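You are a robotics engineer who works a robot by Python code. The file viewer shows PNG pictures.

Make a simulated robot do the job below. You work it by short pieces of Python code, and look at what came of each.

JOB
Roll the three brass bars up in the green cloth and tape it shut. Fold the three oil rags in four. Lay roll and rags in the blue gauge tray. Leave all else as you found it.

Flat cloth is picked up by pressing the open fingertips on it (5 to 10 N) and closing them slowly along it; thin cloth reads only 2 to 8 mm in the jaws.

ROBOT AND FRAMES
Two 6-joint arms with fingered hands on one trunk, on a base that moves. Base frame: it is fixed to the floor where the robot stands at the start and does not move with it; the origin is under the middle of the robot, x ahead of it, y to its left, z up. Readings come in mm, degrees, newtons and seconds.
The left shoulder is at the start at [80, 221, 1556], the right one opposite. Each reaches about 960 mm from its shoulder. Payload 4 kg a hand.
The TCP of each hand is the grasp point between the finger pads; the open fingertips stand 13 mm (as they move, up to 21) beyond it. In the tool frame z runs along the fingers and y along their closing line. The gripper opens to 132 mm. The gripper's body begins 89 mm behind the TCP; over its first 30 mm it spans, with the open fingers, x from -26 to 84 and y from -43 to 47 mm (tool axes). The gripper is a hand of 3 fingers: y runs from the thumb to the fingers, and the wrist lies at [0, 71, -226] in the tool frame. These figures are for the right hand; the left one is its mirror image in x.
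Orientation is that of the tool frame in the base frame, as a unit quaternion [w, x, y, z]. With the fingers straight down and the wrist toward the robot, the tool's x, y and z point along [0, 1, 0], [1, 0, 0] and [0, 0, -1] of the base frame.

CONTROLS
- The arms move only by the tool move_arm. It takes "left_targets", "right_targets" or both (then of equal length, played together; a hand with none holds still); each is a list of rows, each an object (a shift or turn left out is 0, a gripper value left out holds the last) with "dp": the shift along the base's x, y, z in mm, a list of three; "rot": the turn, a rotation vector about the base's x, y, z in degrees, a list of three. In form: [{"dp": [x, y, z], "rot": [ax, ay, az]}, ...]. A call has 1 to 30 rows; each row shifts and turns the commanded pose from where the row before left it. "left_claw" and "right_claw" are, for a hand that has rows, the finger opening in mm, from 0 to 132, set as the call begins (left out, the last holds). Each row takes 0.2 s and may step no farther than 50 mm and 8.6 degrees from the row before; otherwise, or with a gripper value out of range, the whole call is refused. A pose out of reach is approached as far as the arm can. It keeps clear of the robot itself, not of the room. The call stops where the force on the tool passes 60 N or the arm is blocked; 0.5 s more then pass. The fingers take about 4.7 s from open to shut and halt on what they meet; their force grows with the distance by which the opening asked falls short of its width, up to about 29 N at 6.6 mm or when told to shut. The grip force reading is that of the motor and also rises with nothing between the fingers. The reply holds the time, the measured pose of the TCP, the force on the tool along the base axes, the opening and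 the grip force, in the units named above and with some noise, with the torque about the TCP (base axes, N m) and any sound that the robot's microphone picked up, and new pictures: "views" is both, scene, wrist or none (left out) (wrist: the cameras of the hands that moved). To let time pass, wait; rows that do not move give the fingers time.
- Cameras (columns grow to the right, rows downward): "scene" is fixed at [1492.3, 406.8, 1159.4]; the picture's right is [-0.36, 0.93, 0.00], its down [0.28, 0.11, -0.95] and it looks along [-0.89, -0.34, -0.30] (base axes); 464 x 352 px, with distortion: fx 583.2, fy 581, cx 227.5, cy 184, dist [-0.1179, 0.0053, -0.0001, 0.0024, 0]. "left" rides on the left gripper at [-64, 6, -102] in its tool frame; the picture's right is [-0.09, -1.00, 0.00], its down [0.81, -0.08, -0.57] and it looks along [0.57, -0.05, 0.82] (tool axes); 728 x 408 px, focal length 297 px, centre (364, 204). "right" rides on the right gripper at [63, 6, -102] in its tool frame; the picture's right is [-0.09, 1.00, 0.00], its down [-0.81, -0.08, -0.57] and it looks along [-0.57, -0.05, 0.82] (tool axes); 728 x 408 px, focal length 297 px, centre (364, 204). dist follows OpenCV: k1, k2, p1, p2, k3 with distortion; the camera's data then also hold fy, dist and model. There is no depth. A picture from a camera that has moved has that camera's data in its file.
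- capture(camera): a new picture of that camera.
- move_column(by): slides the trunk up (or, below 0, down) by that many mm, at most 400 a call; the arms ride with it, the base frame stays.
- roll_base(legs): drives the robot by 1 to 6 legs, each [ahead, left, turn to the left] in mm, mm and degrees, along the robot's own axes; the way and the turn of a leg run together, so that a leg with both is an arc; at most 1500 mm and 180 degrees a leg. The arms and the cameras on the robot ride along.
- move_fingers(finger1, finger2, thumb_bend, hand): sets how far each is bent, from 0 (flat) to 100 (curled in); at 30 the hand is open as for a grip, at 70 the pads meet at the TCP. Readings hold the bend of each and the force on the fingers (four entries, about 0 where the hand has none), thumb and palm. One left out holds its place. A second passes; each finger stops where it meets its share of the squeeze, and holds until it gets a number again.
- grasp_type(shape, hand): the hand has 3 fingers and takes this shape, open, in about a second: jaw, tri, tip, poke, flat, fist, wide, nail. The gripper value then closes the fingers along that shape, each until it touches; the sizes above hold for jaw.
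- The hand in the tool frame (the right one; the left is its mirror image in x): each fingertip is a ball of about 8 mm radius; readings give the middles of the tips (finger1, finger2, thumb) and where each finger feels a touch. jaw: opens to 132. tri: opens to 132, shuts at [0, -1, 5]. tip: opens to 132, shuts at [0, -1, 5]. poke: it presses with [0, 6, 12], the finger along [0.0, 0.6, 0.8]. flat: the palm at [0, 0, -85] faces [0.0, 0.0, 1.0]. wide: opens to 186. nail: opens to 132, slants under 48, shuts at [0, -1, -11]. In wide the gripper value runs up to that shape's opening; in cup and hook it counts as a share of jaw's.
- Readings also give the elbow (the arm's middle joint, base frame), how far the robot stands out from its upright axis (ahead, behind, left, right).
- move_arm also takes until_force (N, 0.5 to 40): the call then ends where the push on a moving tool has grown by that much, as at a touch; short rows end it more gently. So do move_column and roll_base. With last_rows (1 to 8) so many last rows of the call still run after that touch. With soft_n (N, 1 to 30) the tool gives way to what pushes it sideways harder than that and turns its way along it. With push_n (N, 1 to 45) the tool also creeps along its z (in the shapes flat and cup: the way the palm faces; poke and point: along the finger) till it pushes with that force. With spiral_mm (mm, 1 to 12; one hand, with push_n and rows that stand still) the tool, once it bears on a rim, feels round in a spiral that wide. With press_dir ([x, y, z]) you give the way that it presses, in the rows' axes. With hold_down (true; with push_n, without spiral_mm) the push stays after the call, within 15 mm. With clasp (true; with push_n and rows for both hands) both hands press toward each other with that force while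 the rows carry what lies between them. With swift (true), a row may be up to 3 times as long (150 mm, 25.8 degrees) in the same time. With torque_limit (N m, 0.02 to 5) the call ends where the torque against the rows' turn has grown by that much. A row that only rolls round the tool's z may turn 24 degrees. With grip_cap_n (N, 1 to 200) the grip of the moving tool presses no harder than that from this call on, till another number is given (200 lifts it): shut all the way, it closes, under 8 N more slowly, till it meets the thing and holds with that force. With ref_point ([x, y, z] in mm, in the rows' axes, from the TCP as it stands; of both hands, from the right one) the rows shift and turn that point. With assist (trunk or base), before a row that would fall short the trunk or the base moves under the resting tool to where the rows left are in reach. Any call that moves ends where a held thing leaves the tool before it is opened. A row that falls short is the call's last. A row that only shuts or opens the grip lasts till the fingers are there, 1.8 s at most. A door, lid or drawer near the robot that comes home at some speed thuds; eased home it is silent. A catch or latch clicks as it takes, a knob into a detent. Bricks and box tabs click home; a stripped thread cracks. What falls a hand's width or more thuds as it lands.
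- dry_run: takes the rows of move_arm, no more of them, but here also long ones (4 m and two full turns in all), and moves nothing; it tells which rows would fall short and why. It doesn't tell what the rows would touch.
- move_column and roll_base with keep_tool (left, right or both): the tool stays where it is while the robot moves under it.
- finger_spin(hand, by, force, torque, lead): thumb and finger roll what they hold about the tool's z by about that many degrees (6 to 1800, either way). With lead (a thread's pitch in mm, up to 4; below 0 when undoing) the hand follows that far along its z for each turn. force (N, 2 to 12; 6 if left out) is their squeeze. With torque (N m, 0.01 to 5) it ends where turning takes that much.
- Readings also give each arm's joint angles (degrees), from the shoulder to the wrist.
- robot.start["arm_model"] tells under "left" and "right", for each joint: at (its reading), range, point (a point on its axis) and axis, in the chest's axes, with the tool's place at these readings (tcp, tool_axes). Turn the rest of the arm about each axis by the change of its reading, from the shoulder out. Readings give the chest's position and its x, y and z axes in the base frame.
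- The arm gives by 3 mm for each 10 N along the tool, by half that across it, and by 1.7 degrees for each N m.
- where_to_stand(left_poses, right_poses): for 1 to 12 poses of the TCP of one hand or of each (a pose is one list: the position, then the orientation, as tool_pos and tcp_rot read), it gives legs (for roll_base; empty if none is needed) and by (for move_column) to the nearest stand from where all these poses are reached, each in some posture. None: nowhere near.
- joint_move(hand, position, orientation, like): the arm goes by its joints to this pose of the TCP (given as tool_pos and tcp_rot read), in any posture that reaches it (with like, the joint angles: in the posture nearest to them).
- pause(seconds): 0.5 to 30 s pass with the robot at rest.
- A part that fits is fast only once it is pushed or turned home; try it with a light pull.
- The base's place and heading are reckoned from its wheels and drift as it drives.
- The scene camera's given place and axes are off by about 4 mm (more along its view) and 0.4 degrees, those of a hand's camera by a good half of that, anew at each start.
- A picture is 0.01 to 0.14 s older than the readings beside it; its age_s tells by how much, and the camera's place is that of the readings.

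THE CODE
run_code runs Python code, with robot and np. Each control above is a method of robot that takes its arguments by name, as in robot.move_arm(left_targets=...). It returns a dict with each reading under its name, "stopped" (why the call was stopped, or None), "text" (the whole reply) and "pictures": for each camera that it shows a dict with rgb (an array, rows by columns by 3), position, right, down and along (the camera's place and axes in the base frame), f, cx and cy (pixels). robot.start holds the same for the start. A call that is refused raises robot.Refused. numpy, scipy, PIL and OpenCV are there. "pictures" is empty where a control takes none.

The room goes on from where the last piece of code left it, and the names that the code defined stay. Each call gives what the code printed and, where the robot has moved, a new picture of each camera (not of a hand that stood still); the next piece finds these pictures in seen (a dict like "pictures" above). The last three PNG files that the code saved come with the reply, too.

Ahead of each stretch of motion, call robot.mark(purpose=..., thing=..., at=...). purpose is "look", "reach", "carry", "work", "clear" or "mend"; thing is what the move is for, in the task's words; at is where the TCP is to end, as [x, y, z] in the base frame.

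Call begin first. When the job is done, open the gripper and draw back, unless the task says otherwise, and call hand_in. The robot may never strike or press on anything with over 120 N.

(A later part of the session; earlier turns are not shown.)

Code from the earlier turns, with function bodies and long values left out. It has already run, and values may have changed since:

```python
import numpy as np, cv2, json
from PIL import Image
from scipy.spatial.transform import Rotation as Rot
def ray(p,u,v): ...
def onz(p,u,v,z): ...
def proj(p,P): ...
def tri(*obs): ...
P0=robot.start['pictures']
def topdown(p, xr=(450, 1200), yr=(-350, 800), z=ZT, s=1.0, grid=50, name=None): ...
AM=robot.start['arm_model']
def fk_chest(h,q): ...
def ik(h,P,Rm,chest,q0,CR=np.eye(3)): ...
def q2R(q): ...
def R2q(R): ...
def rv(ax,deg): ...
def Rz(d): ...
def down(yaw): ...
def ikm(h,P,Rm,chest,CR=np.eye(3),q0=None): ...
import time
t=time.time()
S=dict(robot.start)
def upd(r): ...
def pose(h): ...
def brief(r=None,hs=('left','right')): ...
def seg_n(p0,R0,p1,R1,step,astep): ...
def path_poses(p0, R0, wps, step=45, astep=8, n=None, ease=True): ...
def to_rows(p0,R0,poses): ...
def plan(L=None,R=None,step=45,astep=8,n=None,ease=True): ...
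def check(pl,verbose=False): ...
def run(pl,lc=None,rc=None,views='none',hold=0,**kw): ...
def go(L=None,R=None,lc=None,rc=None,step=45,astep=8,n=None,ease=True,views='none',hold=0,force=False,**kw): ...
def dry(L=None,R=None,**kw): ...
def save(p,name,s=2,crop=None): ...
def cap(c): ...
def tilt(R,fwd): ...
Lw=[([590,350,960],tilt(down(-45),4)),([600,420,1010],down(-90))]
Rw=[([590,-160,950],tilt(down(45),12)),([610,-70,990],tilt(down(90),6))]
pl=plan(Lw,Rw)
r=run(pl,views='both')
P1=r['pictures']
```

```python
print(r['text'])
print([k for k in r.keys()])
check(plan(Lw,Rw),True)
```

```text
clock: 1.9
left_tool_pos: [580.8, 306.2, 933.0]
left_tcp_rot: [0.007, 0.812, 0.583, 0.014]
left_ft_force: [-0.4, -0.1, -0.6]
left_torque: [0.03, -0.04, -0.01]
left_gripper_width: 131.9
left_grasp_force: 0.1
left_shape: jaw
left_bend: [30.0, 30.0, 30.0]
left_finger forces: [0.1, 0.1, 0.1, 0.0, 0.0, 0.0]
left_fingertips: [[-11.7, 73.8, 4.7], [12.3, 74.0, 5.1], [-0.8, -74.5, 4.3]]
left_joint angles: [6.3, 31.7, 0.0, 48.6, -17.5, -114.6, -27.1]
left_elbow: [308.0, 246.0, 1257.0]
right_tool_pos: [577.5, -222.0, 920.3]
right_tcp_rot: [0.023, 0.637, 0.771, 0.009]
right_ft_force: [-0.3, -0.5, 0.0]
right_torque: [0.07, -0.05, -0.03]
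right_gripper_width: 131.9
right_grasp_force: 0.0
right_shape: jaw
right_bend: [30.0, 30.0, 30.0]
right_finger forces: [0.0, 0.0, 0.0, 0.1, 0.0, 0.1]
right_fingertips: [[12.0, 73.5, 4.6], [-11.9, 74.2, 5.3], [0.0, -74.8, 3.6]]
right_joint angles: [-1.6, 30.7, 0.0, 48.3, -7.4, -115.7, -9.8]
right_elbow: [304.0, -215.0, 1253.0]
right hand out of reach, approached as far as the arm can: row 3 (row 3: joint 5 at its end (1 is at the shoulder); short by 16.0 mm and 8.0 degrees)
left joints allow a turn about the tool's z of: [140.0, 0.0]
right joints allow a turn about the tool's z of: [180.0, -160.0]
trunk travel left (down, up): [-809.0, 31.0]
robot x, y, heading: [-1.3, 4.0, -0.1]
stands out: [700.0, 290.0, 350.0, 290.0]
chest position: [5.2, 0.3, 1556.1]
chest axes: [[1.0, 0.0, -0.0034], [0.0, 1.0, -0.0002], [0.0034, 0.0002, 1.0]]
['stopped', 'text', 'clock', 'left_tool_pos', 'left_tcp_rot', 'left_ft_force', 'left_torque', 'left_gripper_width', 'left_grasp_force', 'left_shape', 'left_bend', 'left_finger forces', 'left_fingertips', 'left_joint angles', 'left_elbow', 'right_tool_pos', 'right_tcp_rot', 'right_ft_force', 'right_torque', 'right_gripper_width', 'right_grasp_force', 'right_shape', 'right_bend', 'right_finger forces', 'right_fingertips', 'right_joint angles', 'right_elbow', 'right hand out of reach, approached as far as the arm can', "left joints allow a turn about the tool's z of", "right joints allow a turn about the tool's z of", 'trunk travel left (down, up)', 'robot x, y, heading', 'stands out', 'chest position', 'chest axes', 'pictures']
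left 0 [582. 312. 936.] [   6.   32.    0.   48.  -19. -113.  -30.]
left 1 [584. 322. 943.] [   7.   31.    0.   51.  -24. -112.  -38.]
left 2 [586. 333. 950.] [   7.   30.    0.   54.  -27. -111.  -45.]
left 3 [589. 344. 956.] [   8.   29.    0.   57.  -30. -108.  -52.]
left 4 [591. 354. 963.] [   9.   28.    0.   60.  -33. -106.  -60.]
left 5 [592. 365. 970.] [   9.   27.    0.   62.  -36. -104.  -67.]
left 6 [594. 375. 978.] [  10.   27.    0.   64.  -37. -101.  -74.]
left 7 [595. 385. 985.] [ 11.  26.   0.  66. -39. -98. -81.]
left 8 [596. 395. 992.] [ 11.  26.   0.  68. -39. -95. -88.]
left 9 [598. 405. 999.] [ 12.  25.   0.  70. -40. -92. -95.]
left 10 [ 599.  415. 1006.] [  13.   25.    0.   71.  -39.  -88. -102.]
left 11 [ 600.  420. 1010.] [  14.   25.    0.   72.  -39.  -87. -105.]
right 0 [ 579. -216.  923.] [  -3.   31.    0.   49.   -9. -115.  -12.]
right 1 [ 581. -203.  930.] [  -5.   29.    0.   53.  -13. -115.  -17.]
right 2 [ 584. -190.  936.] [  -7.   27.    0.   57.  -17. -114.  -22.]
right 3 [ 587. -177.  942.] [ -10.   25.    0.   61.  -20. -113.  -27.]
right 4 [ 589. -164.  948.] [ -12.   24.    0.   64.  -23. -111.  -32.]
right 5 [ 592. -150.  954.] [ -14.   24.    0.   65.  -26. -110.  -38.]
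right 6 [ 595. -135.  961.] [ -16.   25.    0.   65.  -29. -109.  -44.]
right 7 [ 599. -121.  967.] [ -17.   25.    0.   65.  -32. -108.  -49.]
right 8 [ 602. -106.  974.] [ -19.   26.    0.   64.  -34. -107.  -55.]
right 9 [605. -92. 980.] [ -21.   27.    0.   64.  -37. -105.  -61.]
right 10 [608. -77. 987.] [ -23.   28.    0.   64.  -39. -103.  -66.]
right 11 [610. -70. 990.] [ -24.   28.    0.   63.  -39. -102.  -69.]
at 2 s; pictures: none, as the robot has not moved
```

```python
for h in AM:
    AM[h]['range'][5]=[-112.,112.]
def dryok(pl):
    rows={h:to_rows(*pose(h),ps) for h,ps in pl.items()}
    N=len(next(iter(rows.values())))
    if N>30:
        k=int(np.ceil(N/30)); rows={h:to_rows(*pose(h),ps[k-1::k]+([ps[-1]] if N%k else [])) for h,ps in pl.items()}
    t=robot.dry_run(**{h+'_targets':r for h,r in rows.items()})['text']
    bad=[l for l in t.split('\n') if 'short' in l]
    if bad: print('DRY:',bad)
    return not bad
def run(pl,lc=None,rc=None,views='none',hold=0,**kw):
    rows={h:to_rows(*pose(h),ps)+[{'dp':[0,0,0]}]*hold for h,ps in pl.items()}
    N=len(next(iter(rows.values())))
    for i in range(0,N,30):
        a={h+'_targets':r[i:i+30] for h,r in rows.items()}
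        if i==0:
            if lc is not None:a['left_claw']=lc
            if rc is not None:a['right_claw']=rc
        r=upd(robot.move_arm(views=views if i+30>=N else 'none',**a,**kw))
        extra=[l for l in r['text'].split('\n') if not any(l.startswith(k) for k in robot.start.keys()) and 'joints allow' not in l]
        if extra: print('  >>',extra)
        if r['stopped'] or 'out of reach' in r['text']: print('STOPPED',r['stopped']);break
    return r
def go(L=None,R=None,lc=None,rc=None,step=45,astep=8,n=None,ease=True,views='none',hold=0,force=False,**kw):
    pl=plan(L,R,step,astep,n,ease)
    if not dryok(pl) and not force: check(pl); raise RuntimeError('IK')
    return run(pl,lc,rc,views,hold,**kw)
Lw=[([588,335,945],tilt(down(-40),8)),([600,420,1010],down(-90))]
Rw=[([585,-205,925],tilt(down(15),14)),([595,-160,950],tilt(down(45),15)),([610,-70,990],tilt(down(90),6))]
r=go(Lw,Rw,views='both');brief(r)
P2=r['pictures']
save(P2['right'],'a.png');save(P2['left'],'b.png')
```

```text
t 5.6 stopped: None base [-1.3, 4.0, -0.1] chest [4.7, 1.4, 1556.1]
  left [ 599.8  421.2 1010.7] z [-0.0, 0.0, -1.0] y [-0.0, -1.0, -0.0] F [-0.4, -0.3, -0.6] w 131.9 g 0.0 q [14, 24, 0, 74, -39, -87, -106]
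  right [608.9 -70.5 991.2] z [0.11, 0.0, -0.99] y [-0.01, 1.0, 0.0] F [-0.6, -0.3, 0.1] w 131.9 g 0.0 q [-24, 27, 0, 66, -40, -102, -70]
at 6 s; pictures: scene, right, left, a.png, b.png
```

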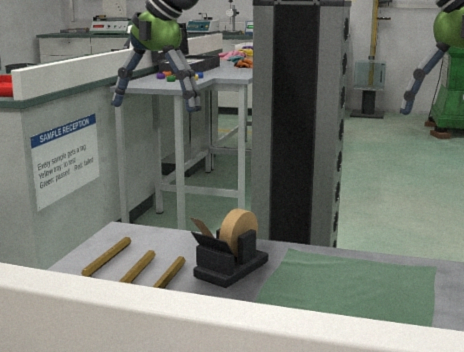

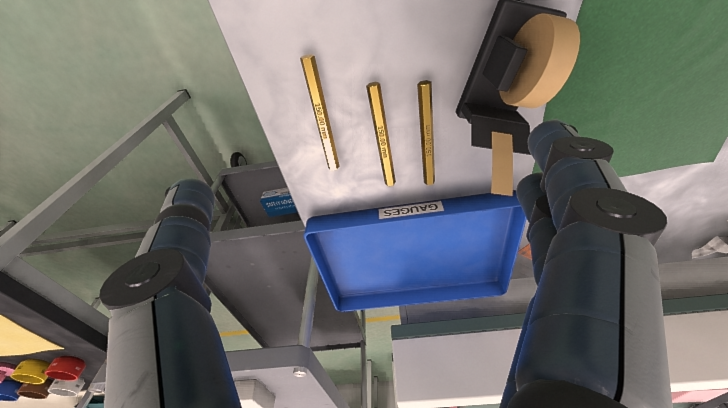

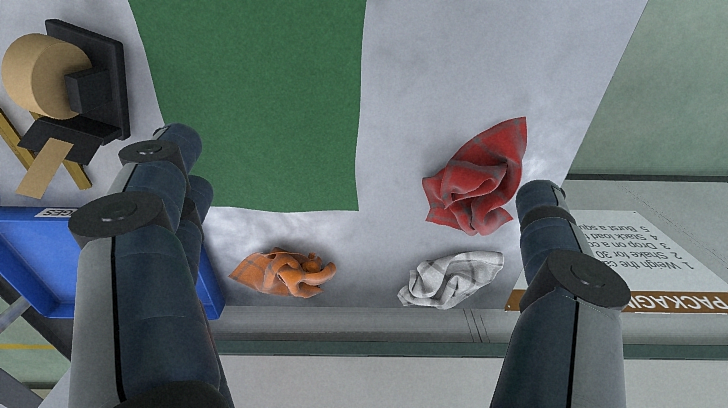

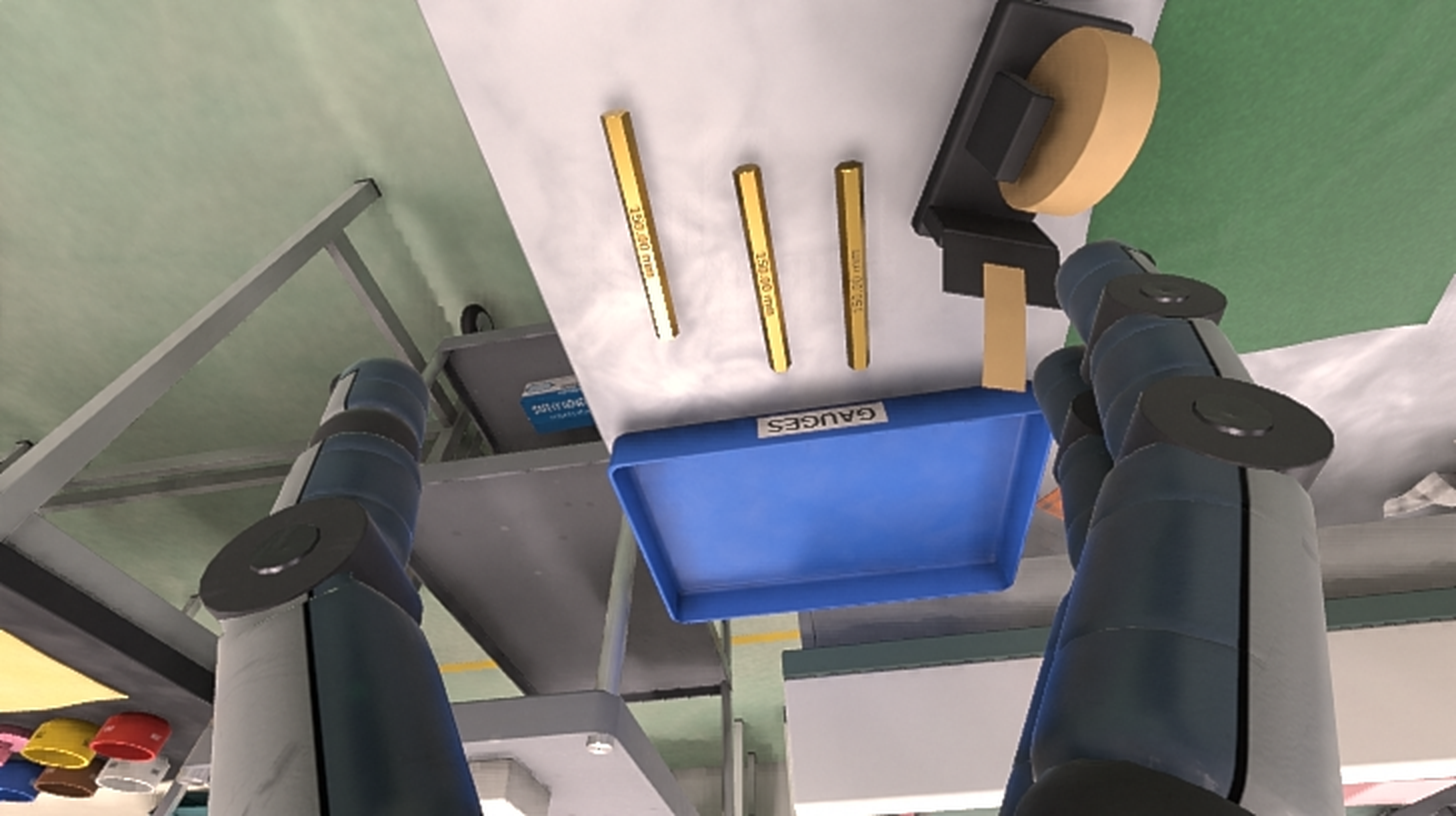

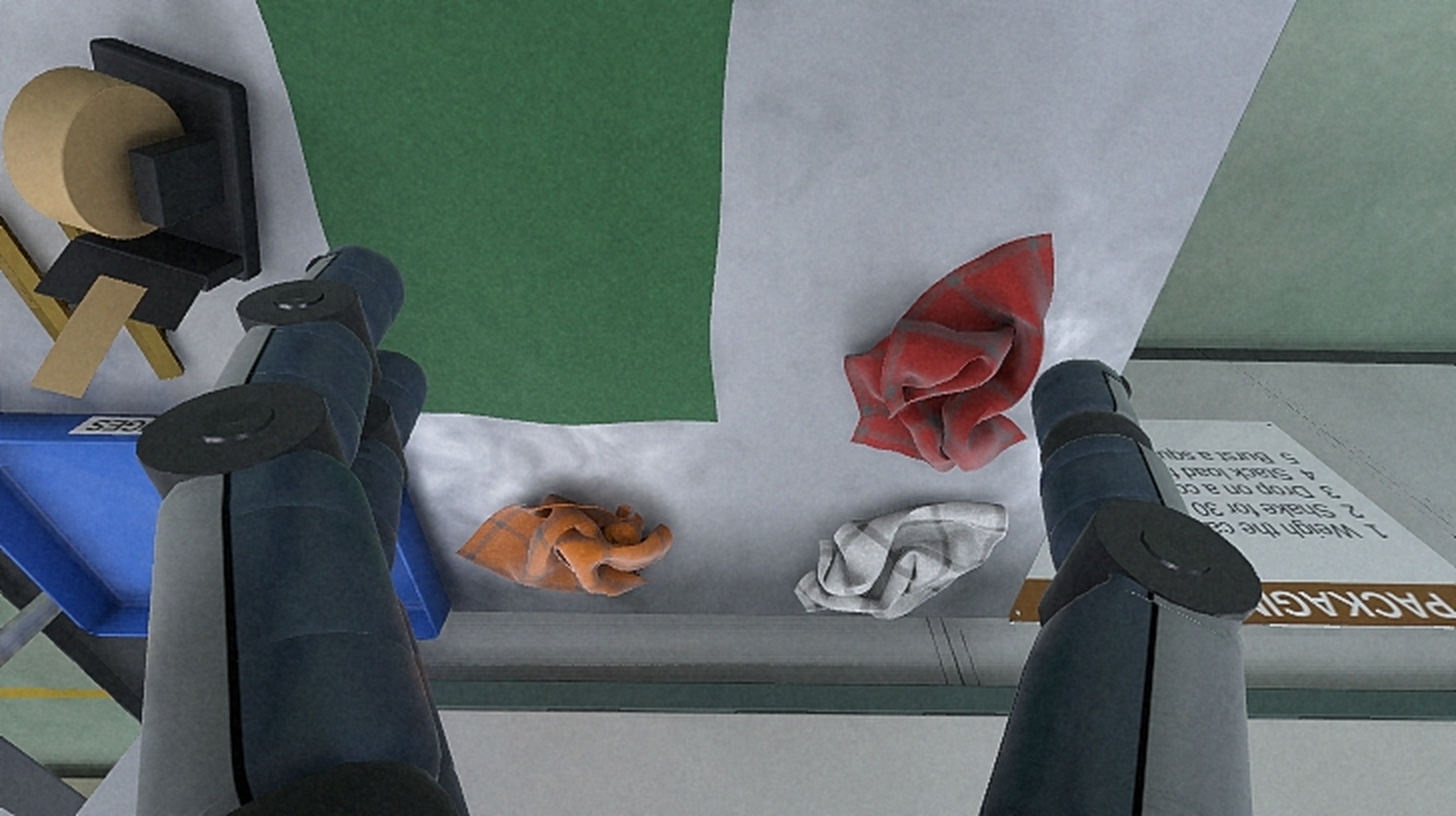

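```python
topdown(P2['right'],name='a.png');topdown(P2['left'],name='b.png')
R_,L_,Sc=P2['right'],P2['left'],P0['scene']
print('tape tip',tri((R_,982/2,387/2),(L_,31/2,385/2)),tri((R_,1025/2,390/2),(L_,80/2,398/2)))
print('tape root',tri((R_,984/2,263/2),(L_,100/2,275/2)),tri((R_,1025/2,266/2),(L_,147/2,289/2)))
print('plate tip',tri((R_,944/2,291/2),(L_,35/2,290/2)))
print('tray far R',tri((R_,676/2,620/2),(L_,90/2,636/2)),'far L',tri((R_,1013/2,587/2),(L_,438/2,638/2)))
print('cloth corner',tri((P1['left'],436/2,426/2),(L_,718/2,421/2)))
print('red corner',tri((P1['left'],752/2,585/2),(L_,1051/2,234/2),(P0['left'],601/2,623/2)))
s=cap('scene');save(s,'c.png',6,(170,195,290,300))
```

```text
tape tip (array([745.3,  55.4, 841.6]), [1.3, 1.3]) (array([750.3,  78.9, 842.3]), [0.5, 0.5])
tape root (array([703.2,  66.6, 786.6]), [0.6, 0.6]) (array([708.5,  90.1, 786.6]), [0.6, 0.6])
plate tip (array([709. ,  41.4, 801.5]), [1.3, 1.3])
tray far R (array([1115.3, -167.5,  757.7]), [0.5, 0.5]) far L (array([1084.1,  177.2,  760.5]), [0.3, 0.3])
cloth corner (array([821.7, 433.6, 721.1]), [1.0, 1.0])
red corner (array([648.1, 644.1, 717.8]), [0.8, 1.7, 1.1])
at 6 s; pictures: a.png, b.png, c.png
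```

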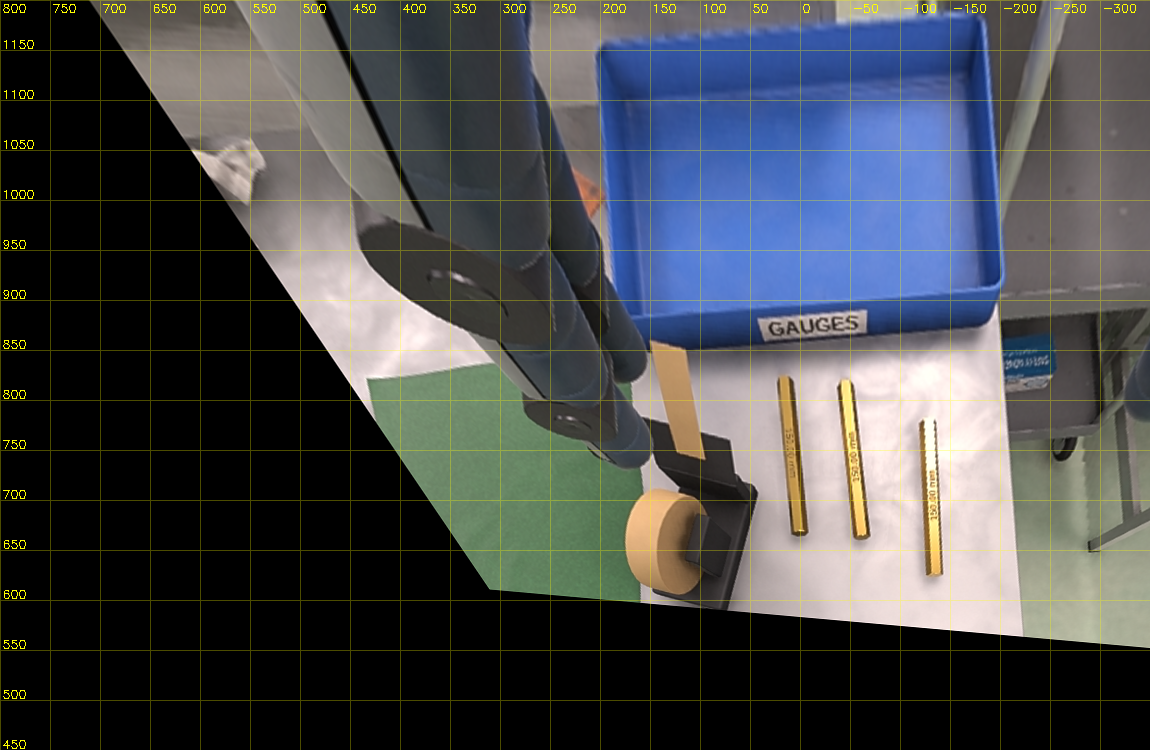

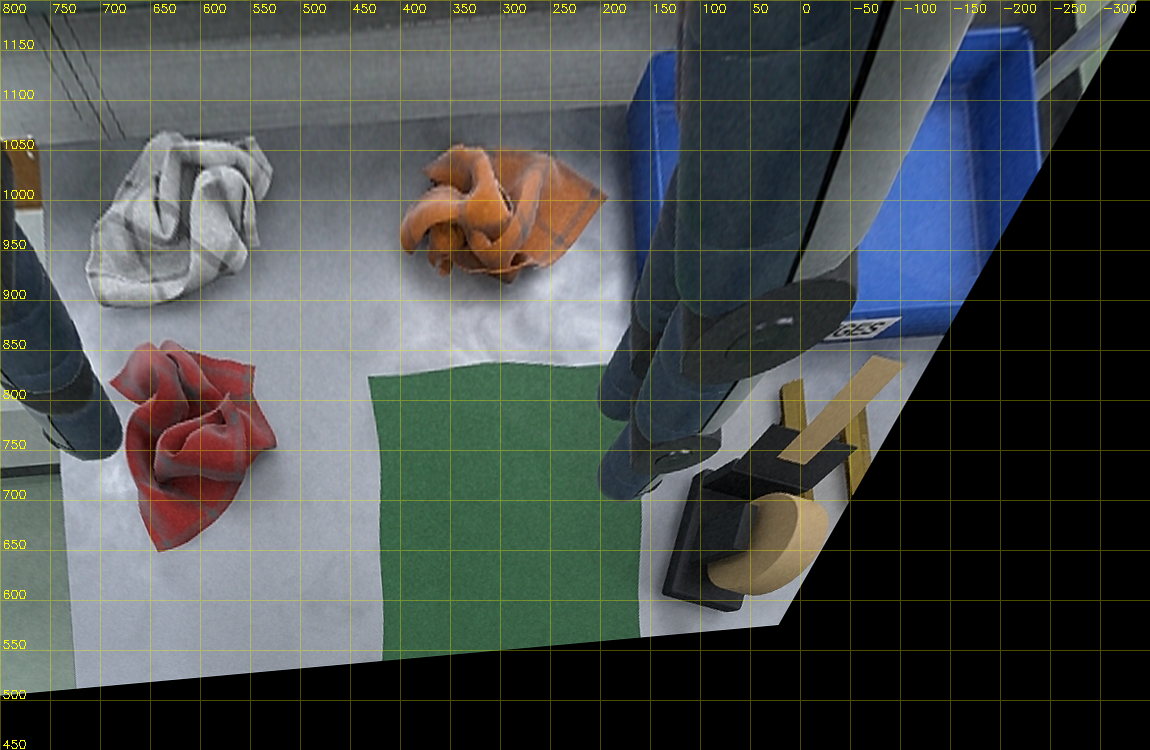

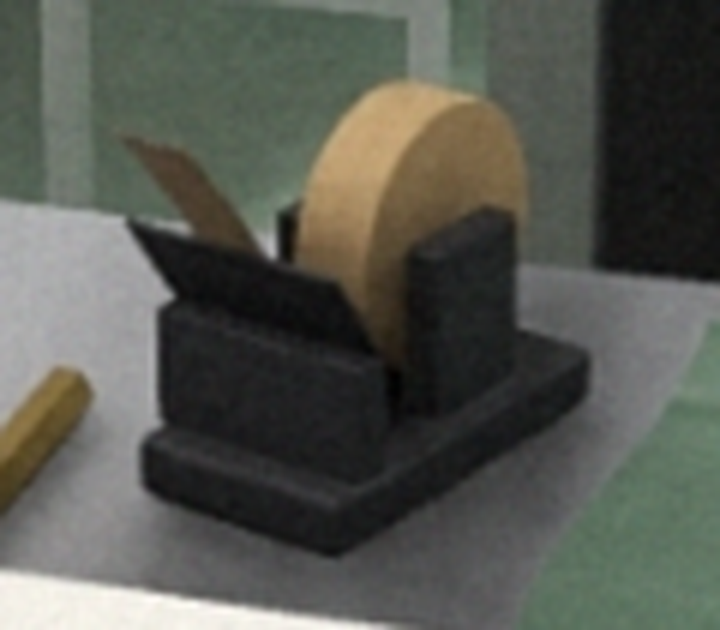

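```python
def ikm(h,P,Rm,chest,CR=np.eye(3),q0=None):
    best=None
    s=1 if h=='right' else 1
    starts=[q0] if q0 is not None else []
    starts+=[[0,20,0,80,-20,-60,-150],[0,25,0,60,-30,-70,-90],[0,25,0,60,0,-80,0],[0,25,0,60,30,-70,90]]
    for s in starts:
        q,e=ik(h,P,Rm,chest,s,CR)
        if best is None or e<best[1]-.5: best=(q,e)
        if e<.5: break
    return best
for cz in (1380,1300,1220):
  for yaw,y,z in ((180,-90,732),(180,-90,900),(180,0,735),(90,-400,732),(90,-300,880),(90,-100,732)):
    row=[]
    for x in (350,450,550,650,720,780):
        q,e=ikm('right',[x,y,z],down(yaw),np.array([5,0,cz]))
        row.append(f"{int(q[3]):4d}/{int(q[4]):4d}/{int(q[5]):4d}/{int(q[6]):4d}" if e<1 else '        --         ')
    print(cz,yaw,y,z,' | '.join(row))
for nm,e in dict(b1=((615,113),(667,337)),b2=((747,168),(780,371)),b3=((849,165),(858,368))).items():
    a,b=[onz(R_,u/2,v/2,730) for u,v in e];print(nm,a,b,(a+b)/2,np.degrees(np.arctan2(*(b-a)[[1,0]])))
# tape roll outline
print(tri((R_,1130/2,27/2),(L_,95/2,68/2)))
for nm,(u,v) in dict(top=(238,209),).items():
    o,d=ray(Sc,u,v)
    for x in(620,640,660): print(o+d*(x-o[0])/d[0])
```

```text
1380 180 -90 732  107/ -25/ -54/-137 |   96/ -18/ -52/-149 |   80/ -15/ -49/-155 |   56/ -14/ -42/-158 |   12/ -21/ -22/-149 |         --         
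1380 180 -90 900  134/ -20/ -80/-149 |  122/ -15/ -79/-158 |  106/ -11/ -76/-163 |   86/  -9/ -70/-165 |   67/  -9/ -63/-165 |   44/  -9/ -52/-165
1380 180 0 735  101/ -32/ -63/-123 |   90/ -26/ -57/-135 |   73/ -23/ -52/-142 |   46/ -22/ -41/-143 |         --          |         --         
1380 90 -400 732  101/ -38/ -74/-105 |   87/ -39/ -78/-101 |   66/ -40/ -76/ -95 |   22/ -44/ -64/ -81 |         --          |         --         
1380 90 -300 880  127/ -41/-106/-106 |  112/ -42/-106/-106 |   94/ -41/-104/-103 |   69/ -40/ -97/ -97 |   41/ -40/ -88/ -89 |         --         
1380 90 -100 732   95/ -33/-110/ -60 |   81/ -36/-105/ -66 |   59/ -36/ -97/ -67 |         --          |         --          |         --         
1300 180 -90 732  121/ -22/ -66/-143 |  110/ -16/ -65/-154 |   94/ -13/ -62/-159 |   73/ -11/ -56/-162 |   52/ -11/ -48/-162 |         --         
1300 180 -90 900  143/ -20/ -96/-155 |  130/ -14/ -94/-162 |  113/ -11/ -89/-165 |   93/  -9/ -81/-167 |   76/  -8/ -74/-167 |   57/  -8/ -65/-167
1300 180 0 735  114/ -29/ -74/-131 |  103/ -23/ -70/-141 |   87/ -20/ -64/-148 |   65/ -18/ -56/-150 |   40/ -18/ -45/-149 |         --         
1300 90 -400 732  115/ -36/ -85/-114 |  100/ -38/ -88/-109 |   81/ -38/ -87/-104 |   53/ -39/ -81/ -96 |         --          |         --         
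1300 90 -300 880         --          |         --          |         --          |   78/ -42/-106/-105 |   55/ -40/ -98/ -98 |         --         
1300 90 -100 732         --          |         --          |   75/ -38/-108/ -76 |   44/ -37/ -96/ -71 |         --          |         --         
1220 180 -90 732  133/ -20/ -79/-149 |  121/ -15/ -78/-158 |  105/ -11/ -75/-162 |   85/ -10/ -69/-164 |   66/  -9/ -61/-165 |   43/  -9/ -51/-164
1220 180 -90 900         --          |  135/ -15/-108/-166 |  118/ -11/-101/-168 |   98/  -9/ -92/-169 |   81/  -8/ -84/-169 |   63/  -7/ -75/-168
1220 180 0 735  125/ -28/ -87/-137 |  114/ -22/ -82/-147 |   98/ -18/ -76/-152 |   78/ -16/ -68/-155 |   58/ -15/ -60/-155 |   25/ -17/ -45/-152
1220 90 -400 732  126/ -36/ -96/-122 |  111/ -38/ -99/-118 |   92/ -39/ -97/-112 |   67/ -39/ -91/-105 |   39/ -39/ -82/ -96 |         --         
1220 90 -300 880         --          |         --          |         --          |         --          |   63/ -42/-106/-105 |   32/ -40/ -95/ -95
1220 90 -100 732         --          |         --          |         --          |   61/ -39/-108/ -81 |   22/ -38/ -92/ -70 |         --         
b1 [ 623.2 -131.5  730. ] [ 774.  -125.9  730. ] [ 698.6 -128.7  730. ] 2.140460284632022
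b2 [659.8 -60.5 730. ] [812.9 -45.5 730. ] [736.4 -53.  730. ] 5.58252396513728
b3 [663.6  -0.5 730. ] [815.7  13.3 730. ] [739.6   6.4 730. ] 5.204483759047009
(array([595.6, 111.6, 780.1]), [1.0, 1.0])
[620.   90.4 820.5]
[640.   97.7 828.3]
[660.  104.9 836.1]
at 6 s; pictures: none, as the robot has not moved
```

```python
robot.mark(purpose='reach',thing='brass bars',at=[609,-70,830])
r=upd(robot.roll_base(legs=[[175,266,0]],keep_tool='right'));brief(r);print(r['text'][-600:])
```

```text
t 12.8 stopped: None base [180.9, 265.9, 0.2] chest [184.9, 266.9, 1556.1]
  left [ 781.6  686.1 1011. ] z [-0.0, 0.0, -1.0] y [-0.0, -1.0, -0.0] F [-0.4, 0.4, -0.1] w 131.9 g 0.1 q [14, 24, 0, 73, -39, -87, -106]
  right [614.6 -71.6 991.7] z [0.11, 0.0, -0.99] y [-0.0, 1.0, 0.0] F [0.5, 0.2, 0.2] w 131.9 g 0.0 q [8, -8, 0, 110, -38, -90, -100]
 [-0.03, 0.06, -0.03]
right_gripper_width: 131.9
right_grasp_force: 0.0
right_shape: jaw
right_bend: [30.0, 30.0, 30.0]
right_finger forces: [0.0, 0.0, 0.0, 0.0, 0.0, 0.0]
right_fingertips: [[12.0, 73.5, 4.6], [-11.9, 74.2, 5.3], [0.0, -74.8, 3.6]]
right_joint angles: [8.1, -7.6, 0.0, 110.2, -38.5, -89.7, -100.4]
right_elbow: [249.0, 47.0, 1180.0]
trunk travel left (down, up): [-809.0, 31.0]
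robot x, y, heading: [180.9, 265.9, 0.2]
stands out: [650.0, 290.0, 510.0, 420.0]
chest position: [184.9, 266.9, 1556.1]
chest axes: [[1.0, -0.0012, -0.0022], [0.0012, 1.0, -0.0006], [0.0022, 0.0006, 1.0]]
at 13 s; pictures: scene, right, left
```

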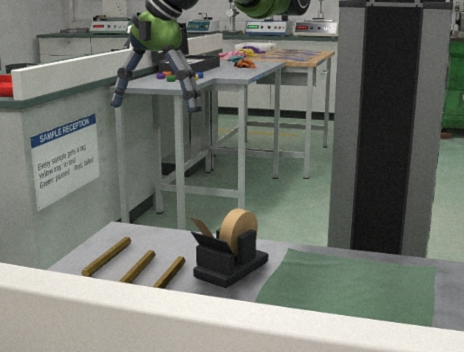

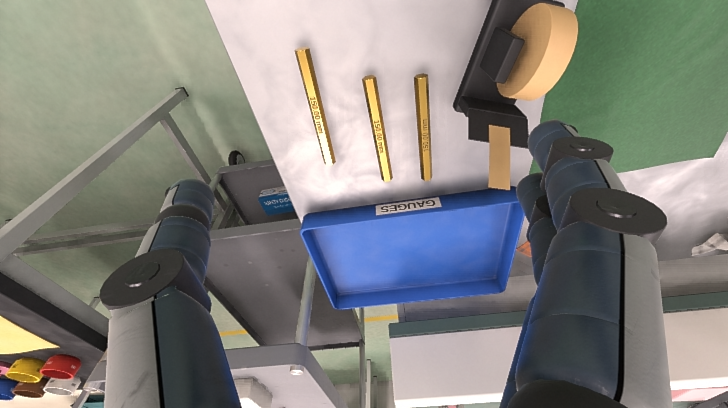

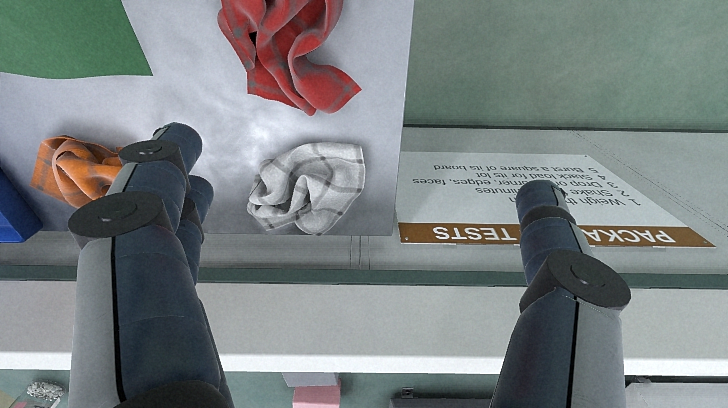

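```python
P3=seen
robot.mark(purpose='reach',thing='brass bars',at=[615,-71,822])
r=upd(robot.move_column(by=-170));brief(r)
a=cap('right');b=cap('left');P4={'right':a,'left':b}
save(a,'a.png');save(b,'b.png')
```

```text
t 15.3 stopped: None base [180.9, 265.9, 0.2] chest [184.8, 266.3, 1386.3]
  left [781.8 686.  842.2] z [-0.0, 0.0, -1.0] y [-0.0, -1.0, -0.0] F [-0.1, 0.0, -0.1] w 131.9 g 0.1 q [14, 24, 0, 74, -39, -87, -106]
  right [614.4 -71.7 822.5] z [0.11, 0.0, -0.99] y [-0.0, 1.0, 0.0] F [0.2, -0.4, 0.2] w 131.9 g 0.0 q [8, -8, 0, 110, -38, -90, -100]
at 15 s; pictures: scene, right, left, a.png, b.png
```

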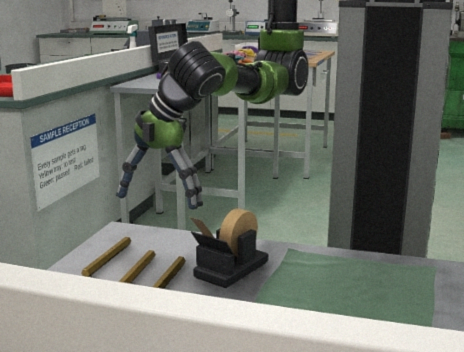

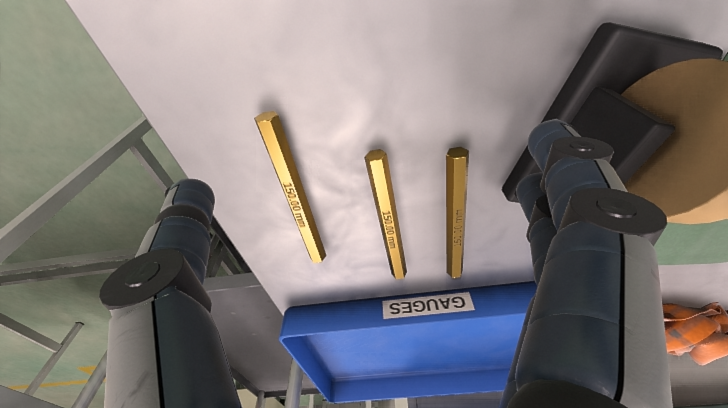

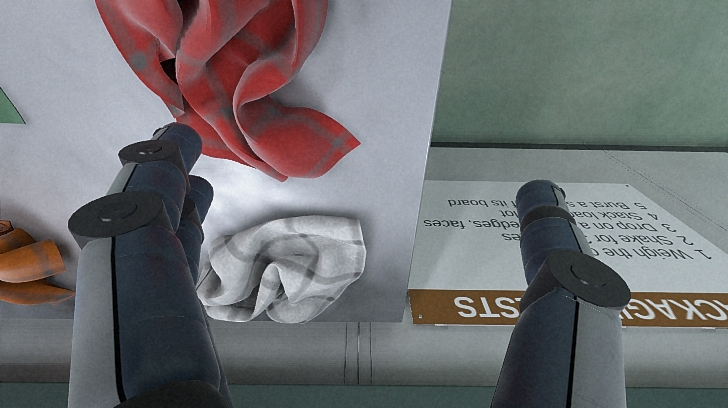

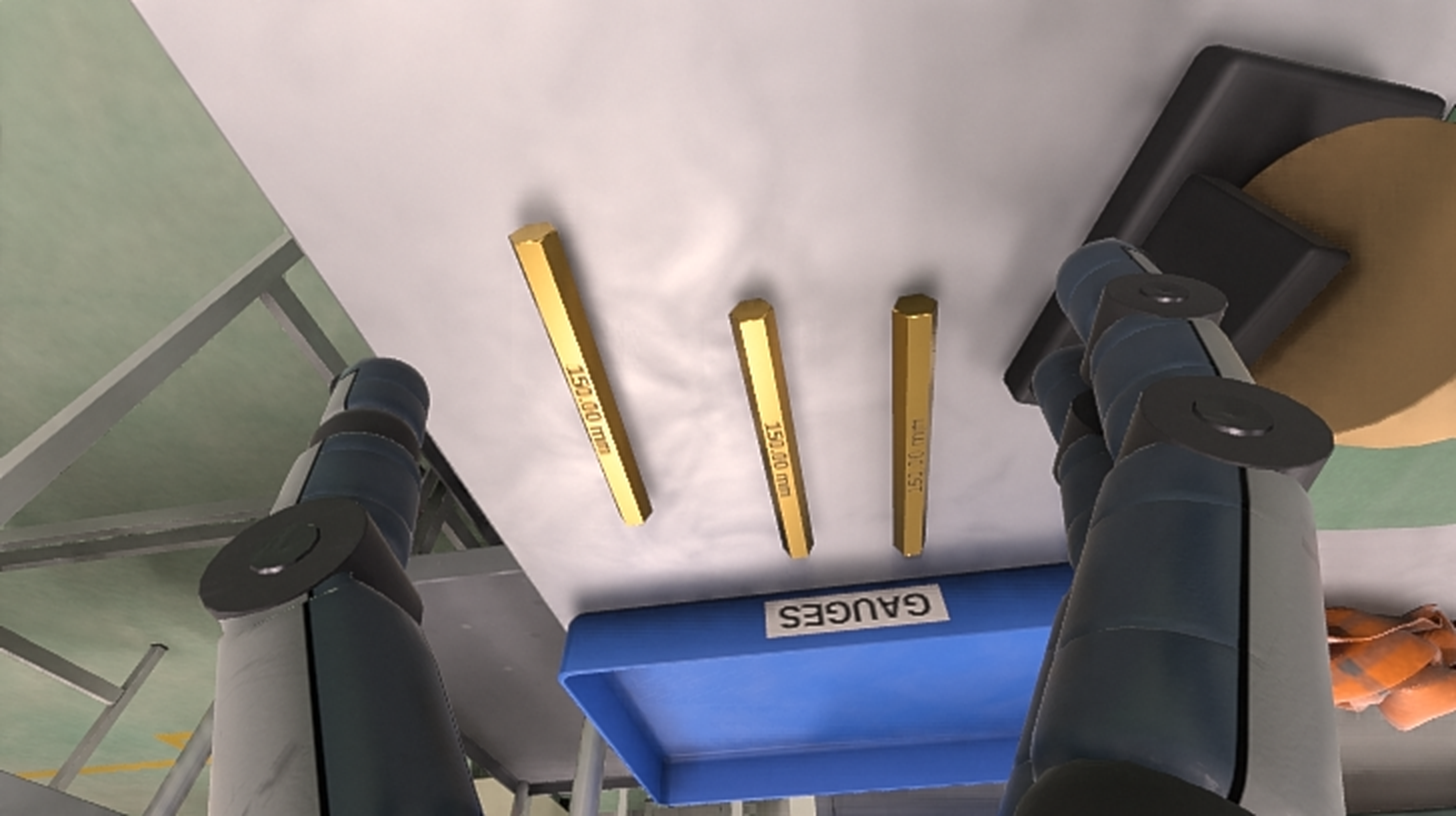

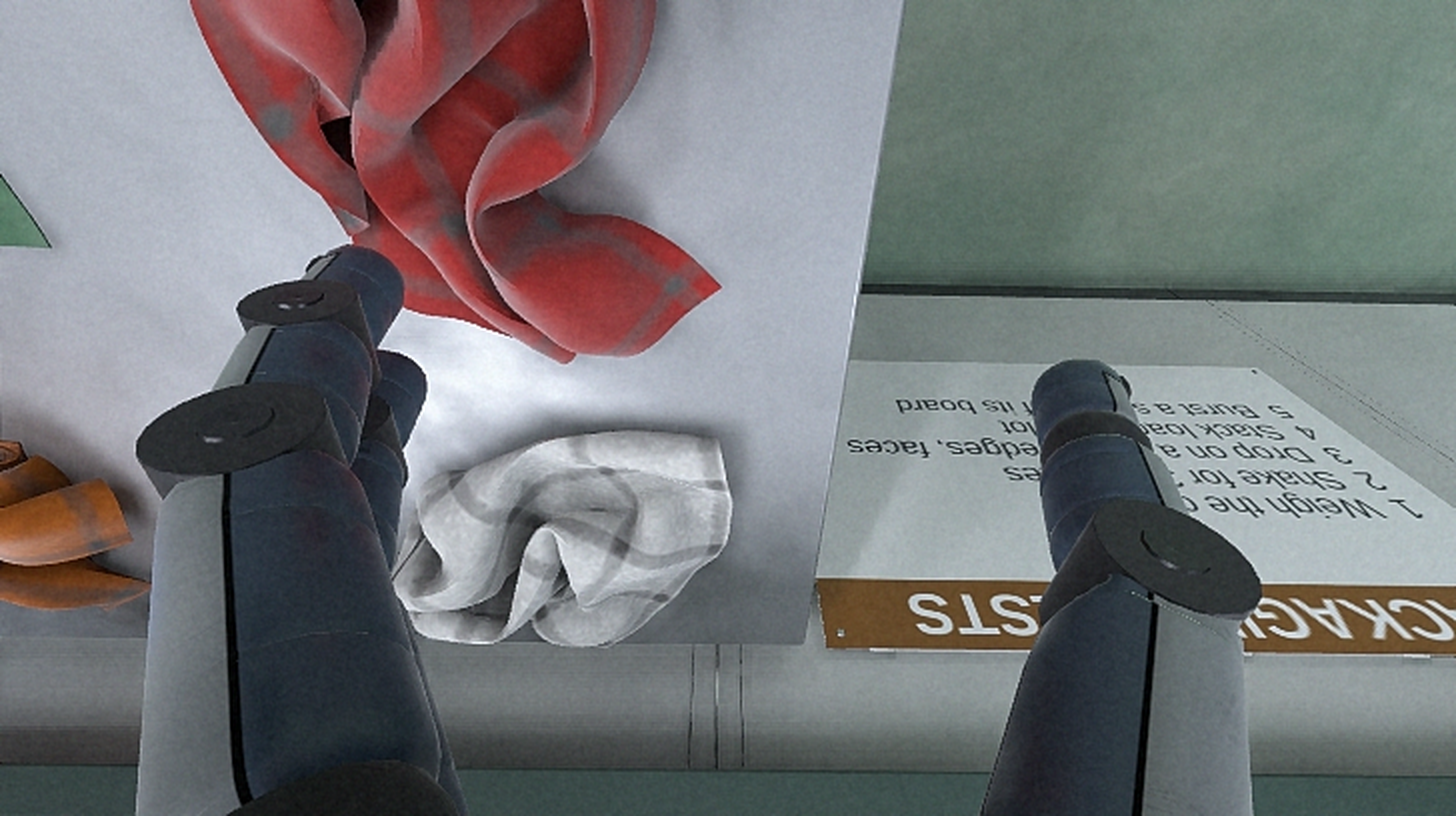

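```python
A,B=P3['right'],P4['right']
save(A,'a.png',5,(280,30,540,200))
im1=topdown(A,(590,860),(-170,130),z=731,s=2.5,grid=20);im2=topdown(B,(590,860),(-170,130),z=731,s=2.5,grid=20)
Image.fromarray(np.hstack([im1,im2])).save('b.png')
```

```text
at 15 s; pictures: a.png, b.png
```

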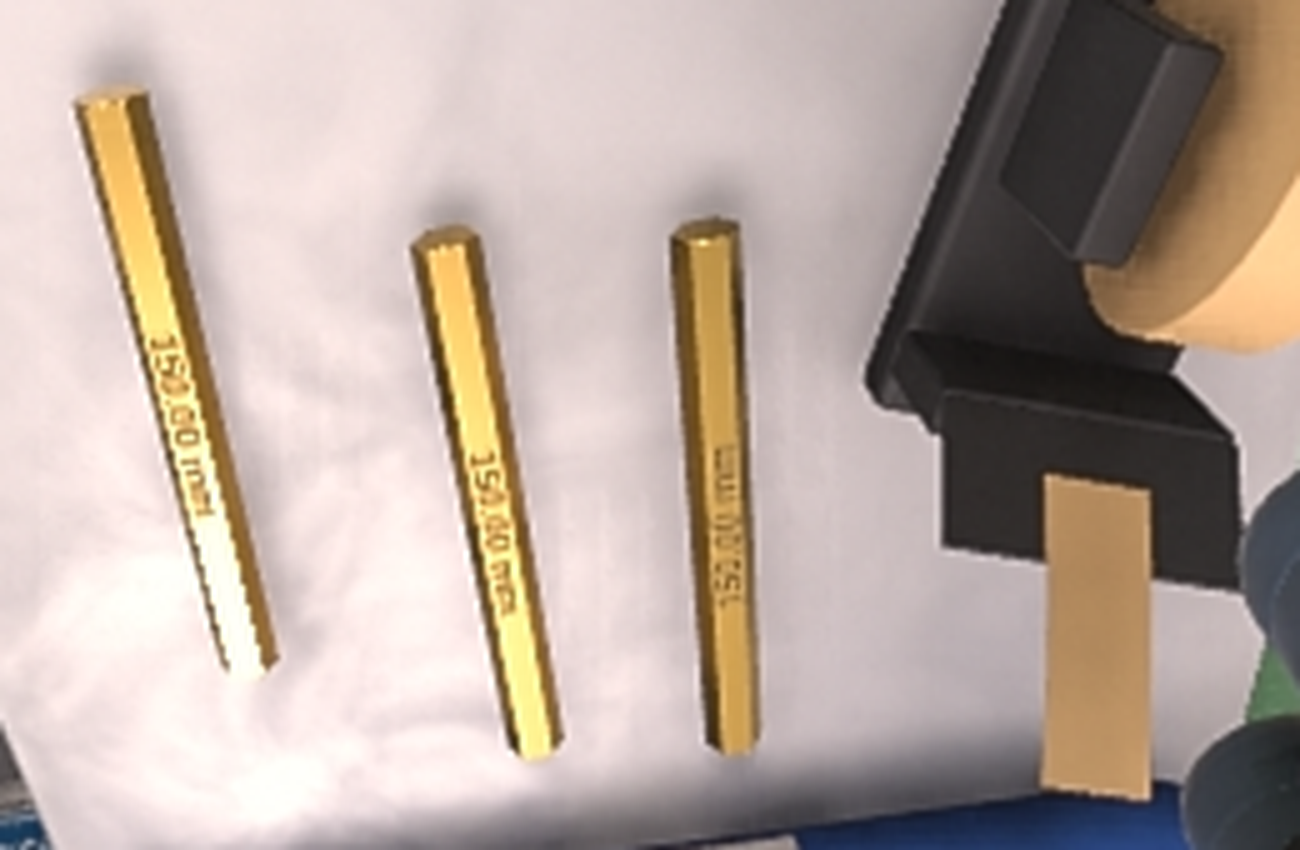

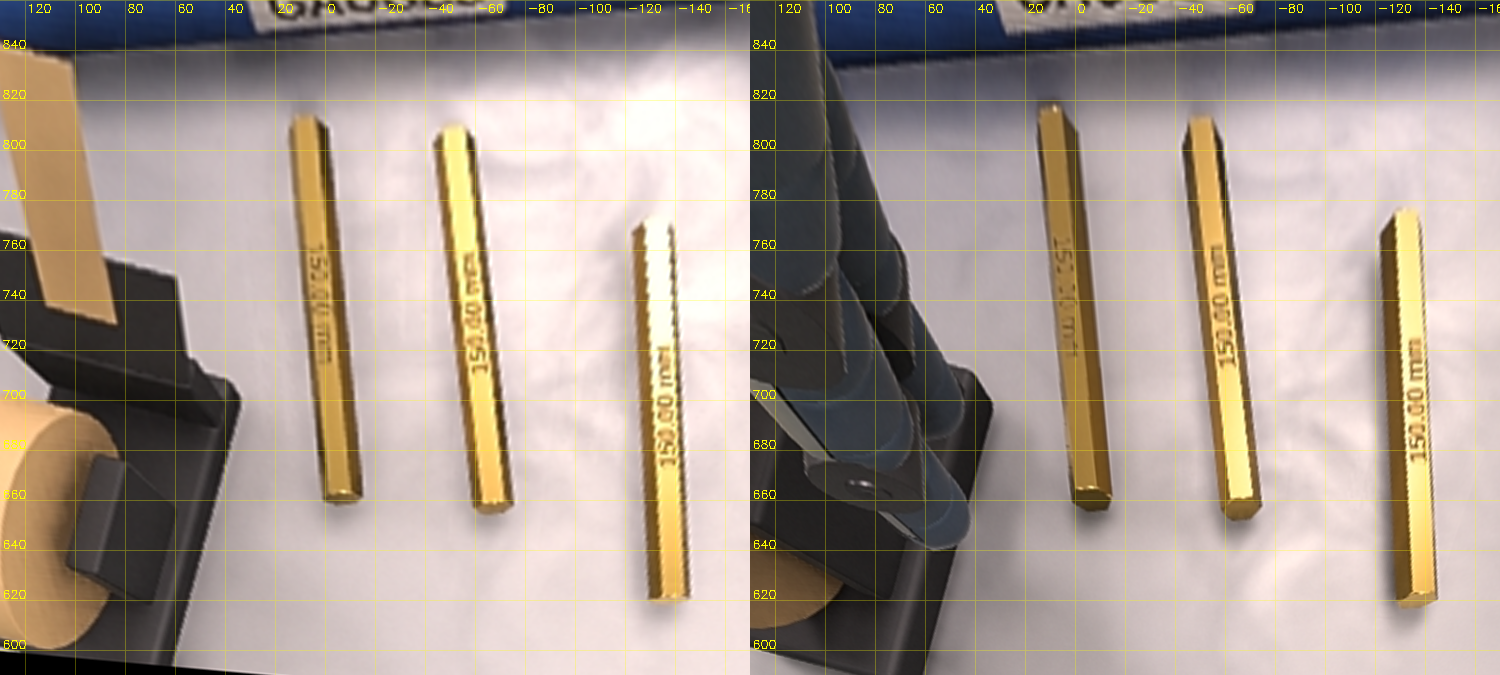

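```python
robot.mark(purpose='reach',thing='first brass bar',at=[695,-134,737])
r=go(L=[([650,510,900],down(-150))],R=[([695,-134.3,765],down(92))],rc=30,n=16,views='wrist');brief(r)
print(S['right_fingertips'])
P5=r['pictures'];topdown(P5['left'],(450,950),(50,550),s=2,name='a.png');save(P5['right'],'b.png')
```

```text
t 19.9 stopped: None base [180.8, 265.9, 0.2] chest [184.1, 265.6, 1386.6]
  left [649.6 510.3 899. ] z [-0.0, 0.0, -1.0] y [-0.87, -0.5, 0.0] F [0.1, 0.2, -0.3] w 131.9 g 0.0 q [-2, -6, 0, 122, -20, -81, -151]
  right [ 695.5 -134.5  764.5] z [0.01, 0.0, -1.0] y [-0.04, 1.0, -0.0] F [-0.4, 0.1, -0.2] w 29.9 g 0.1 q [14, 10, 0, 82, -39, -80, -103]
[[12.3, 22.8, 5.7], [-12.1, 23.1, 5.3], [0.4, -24.3, 4.0]]
at 20 s; pictures: scene, right, left, a.png, b.png
```

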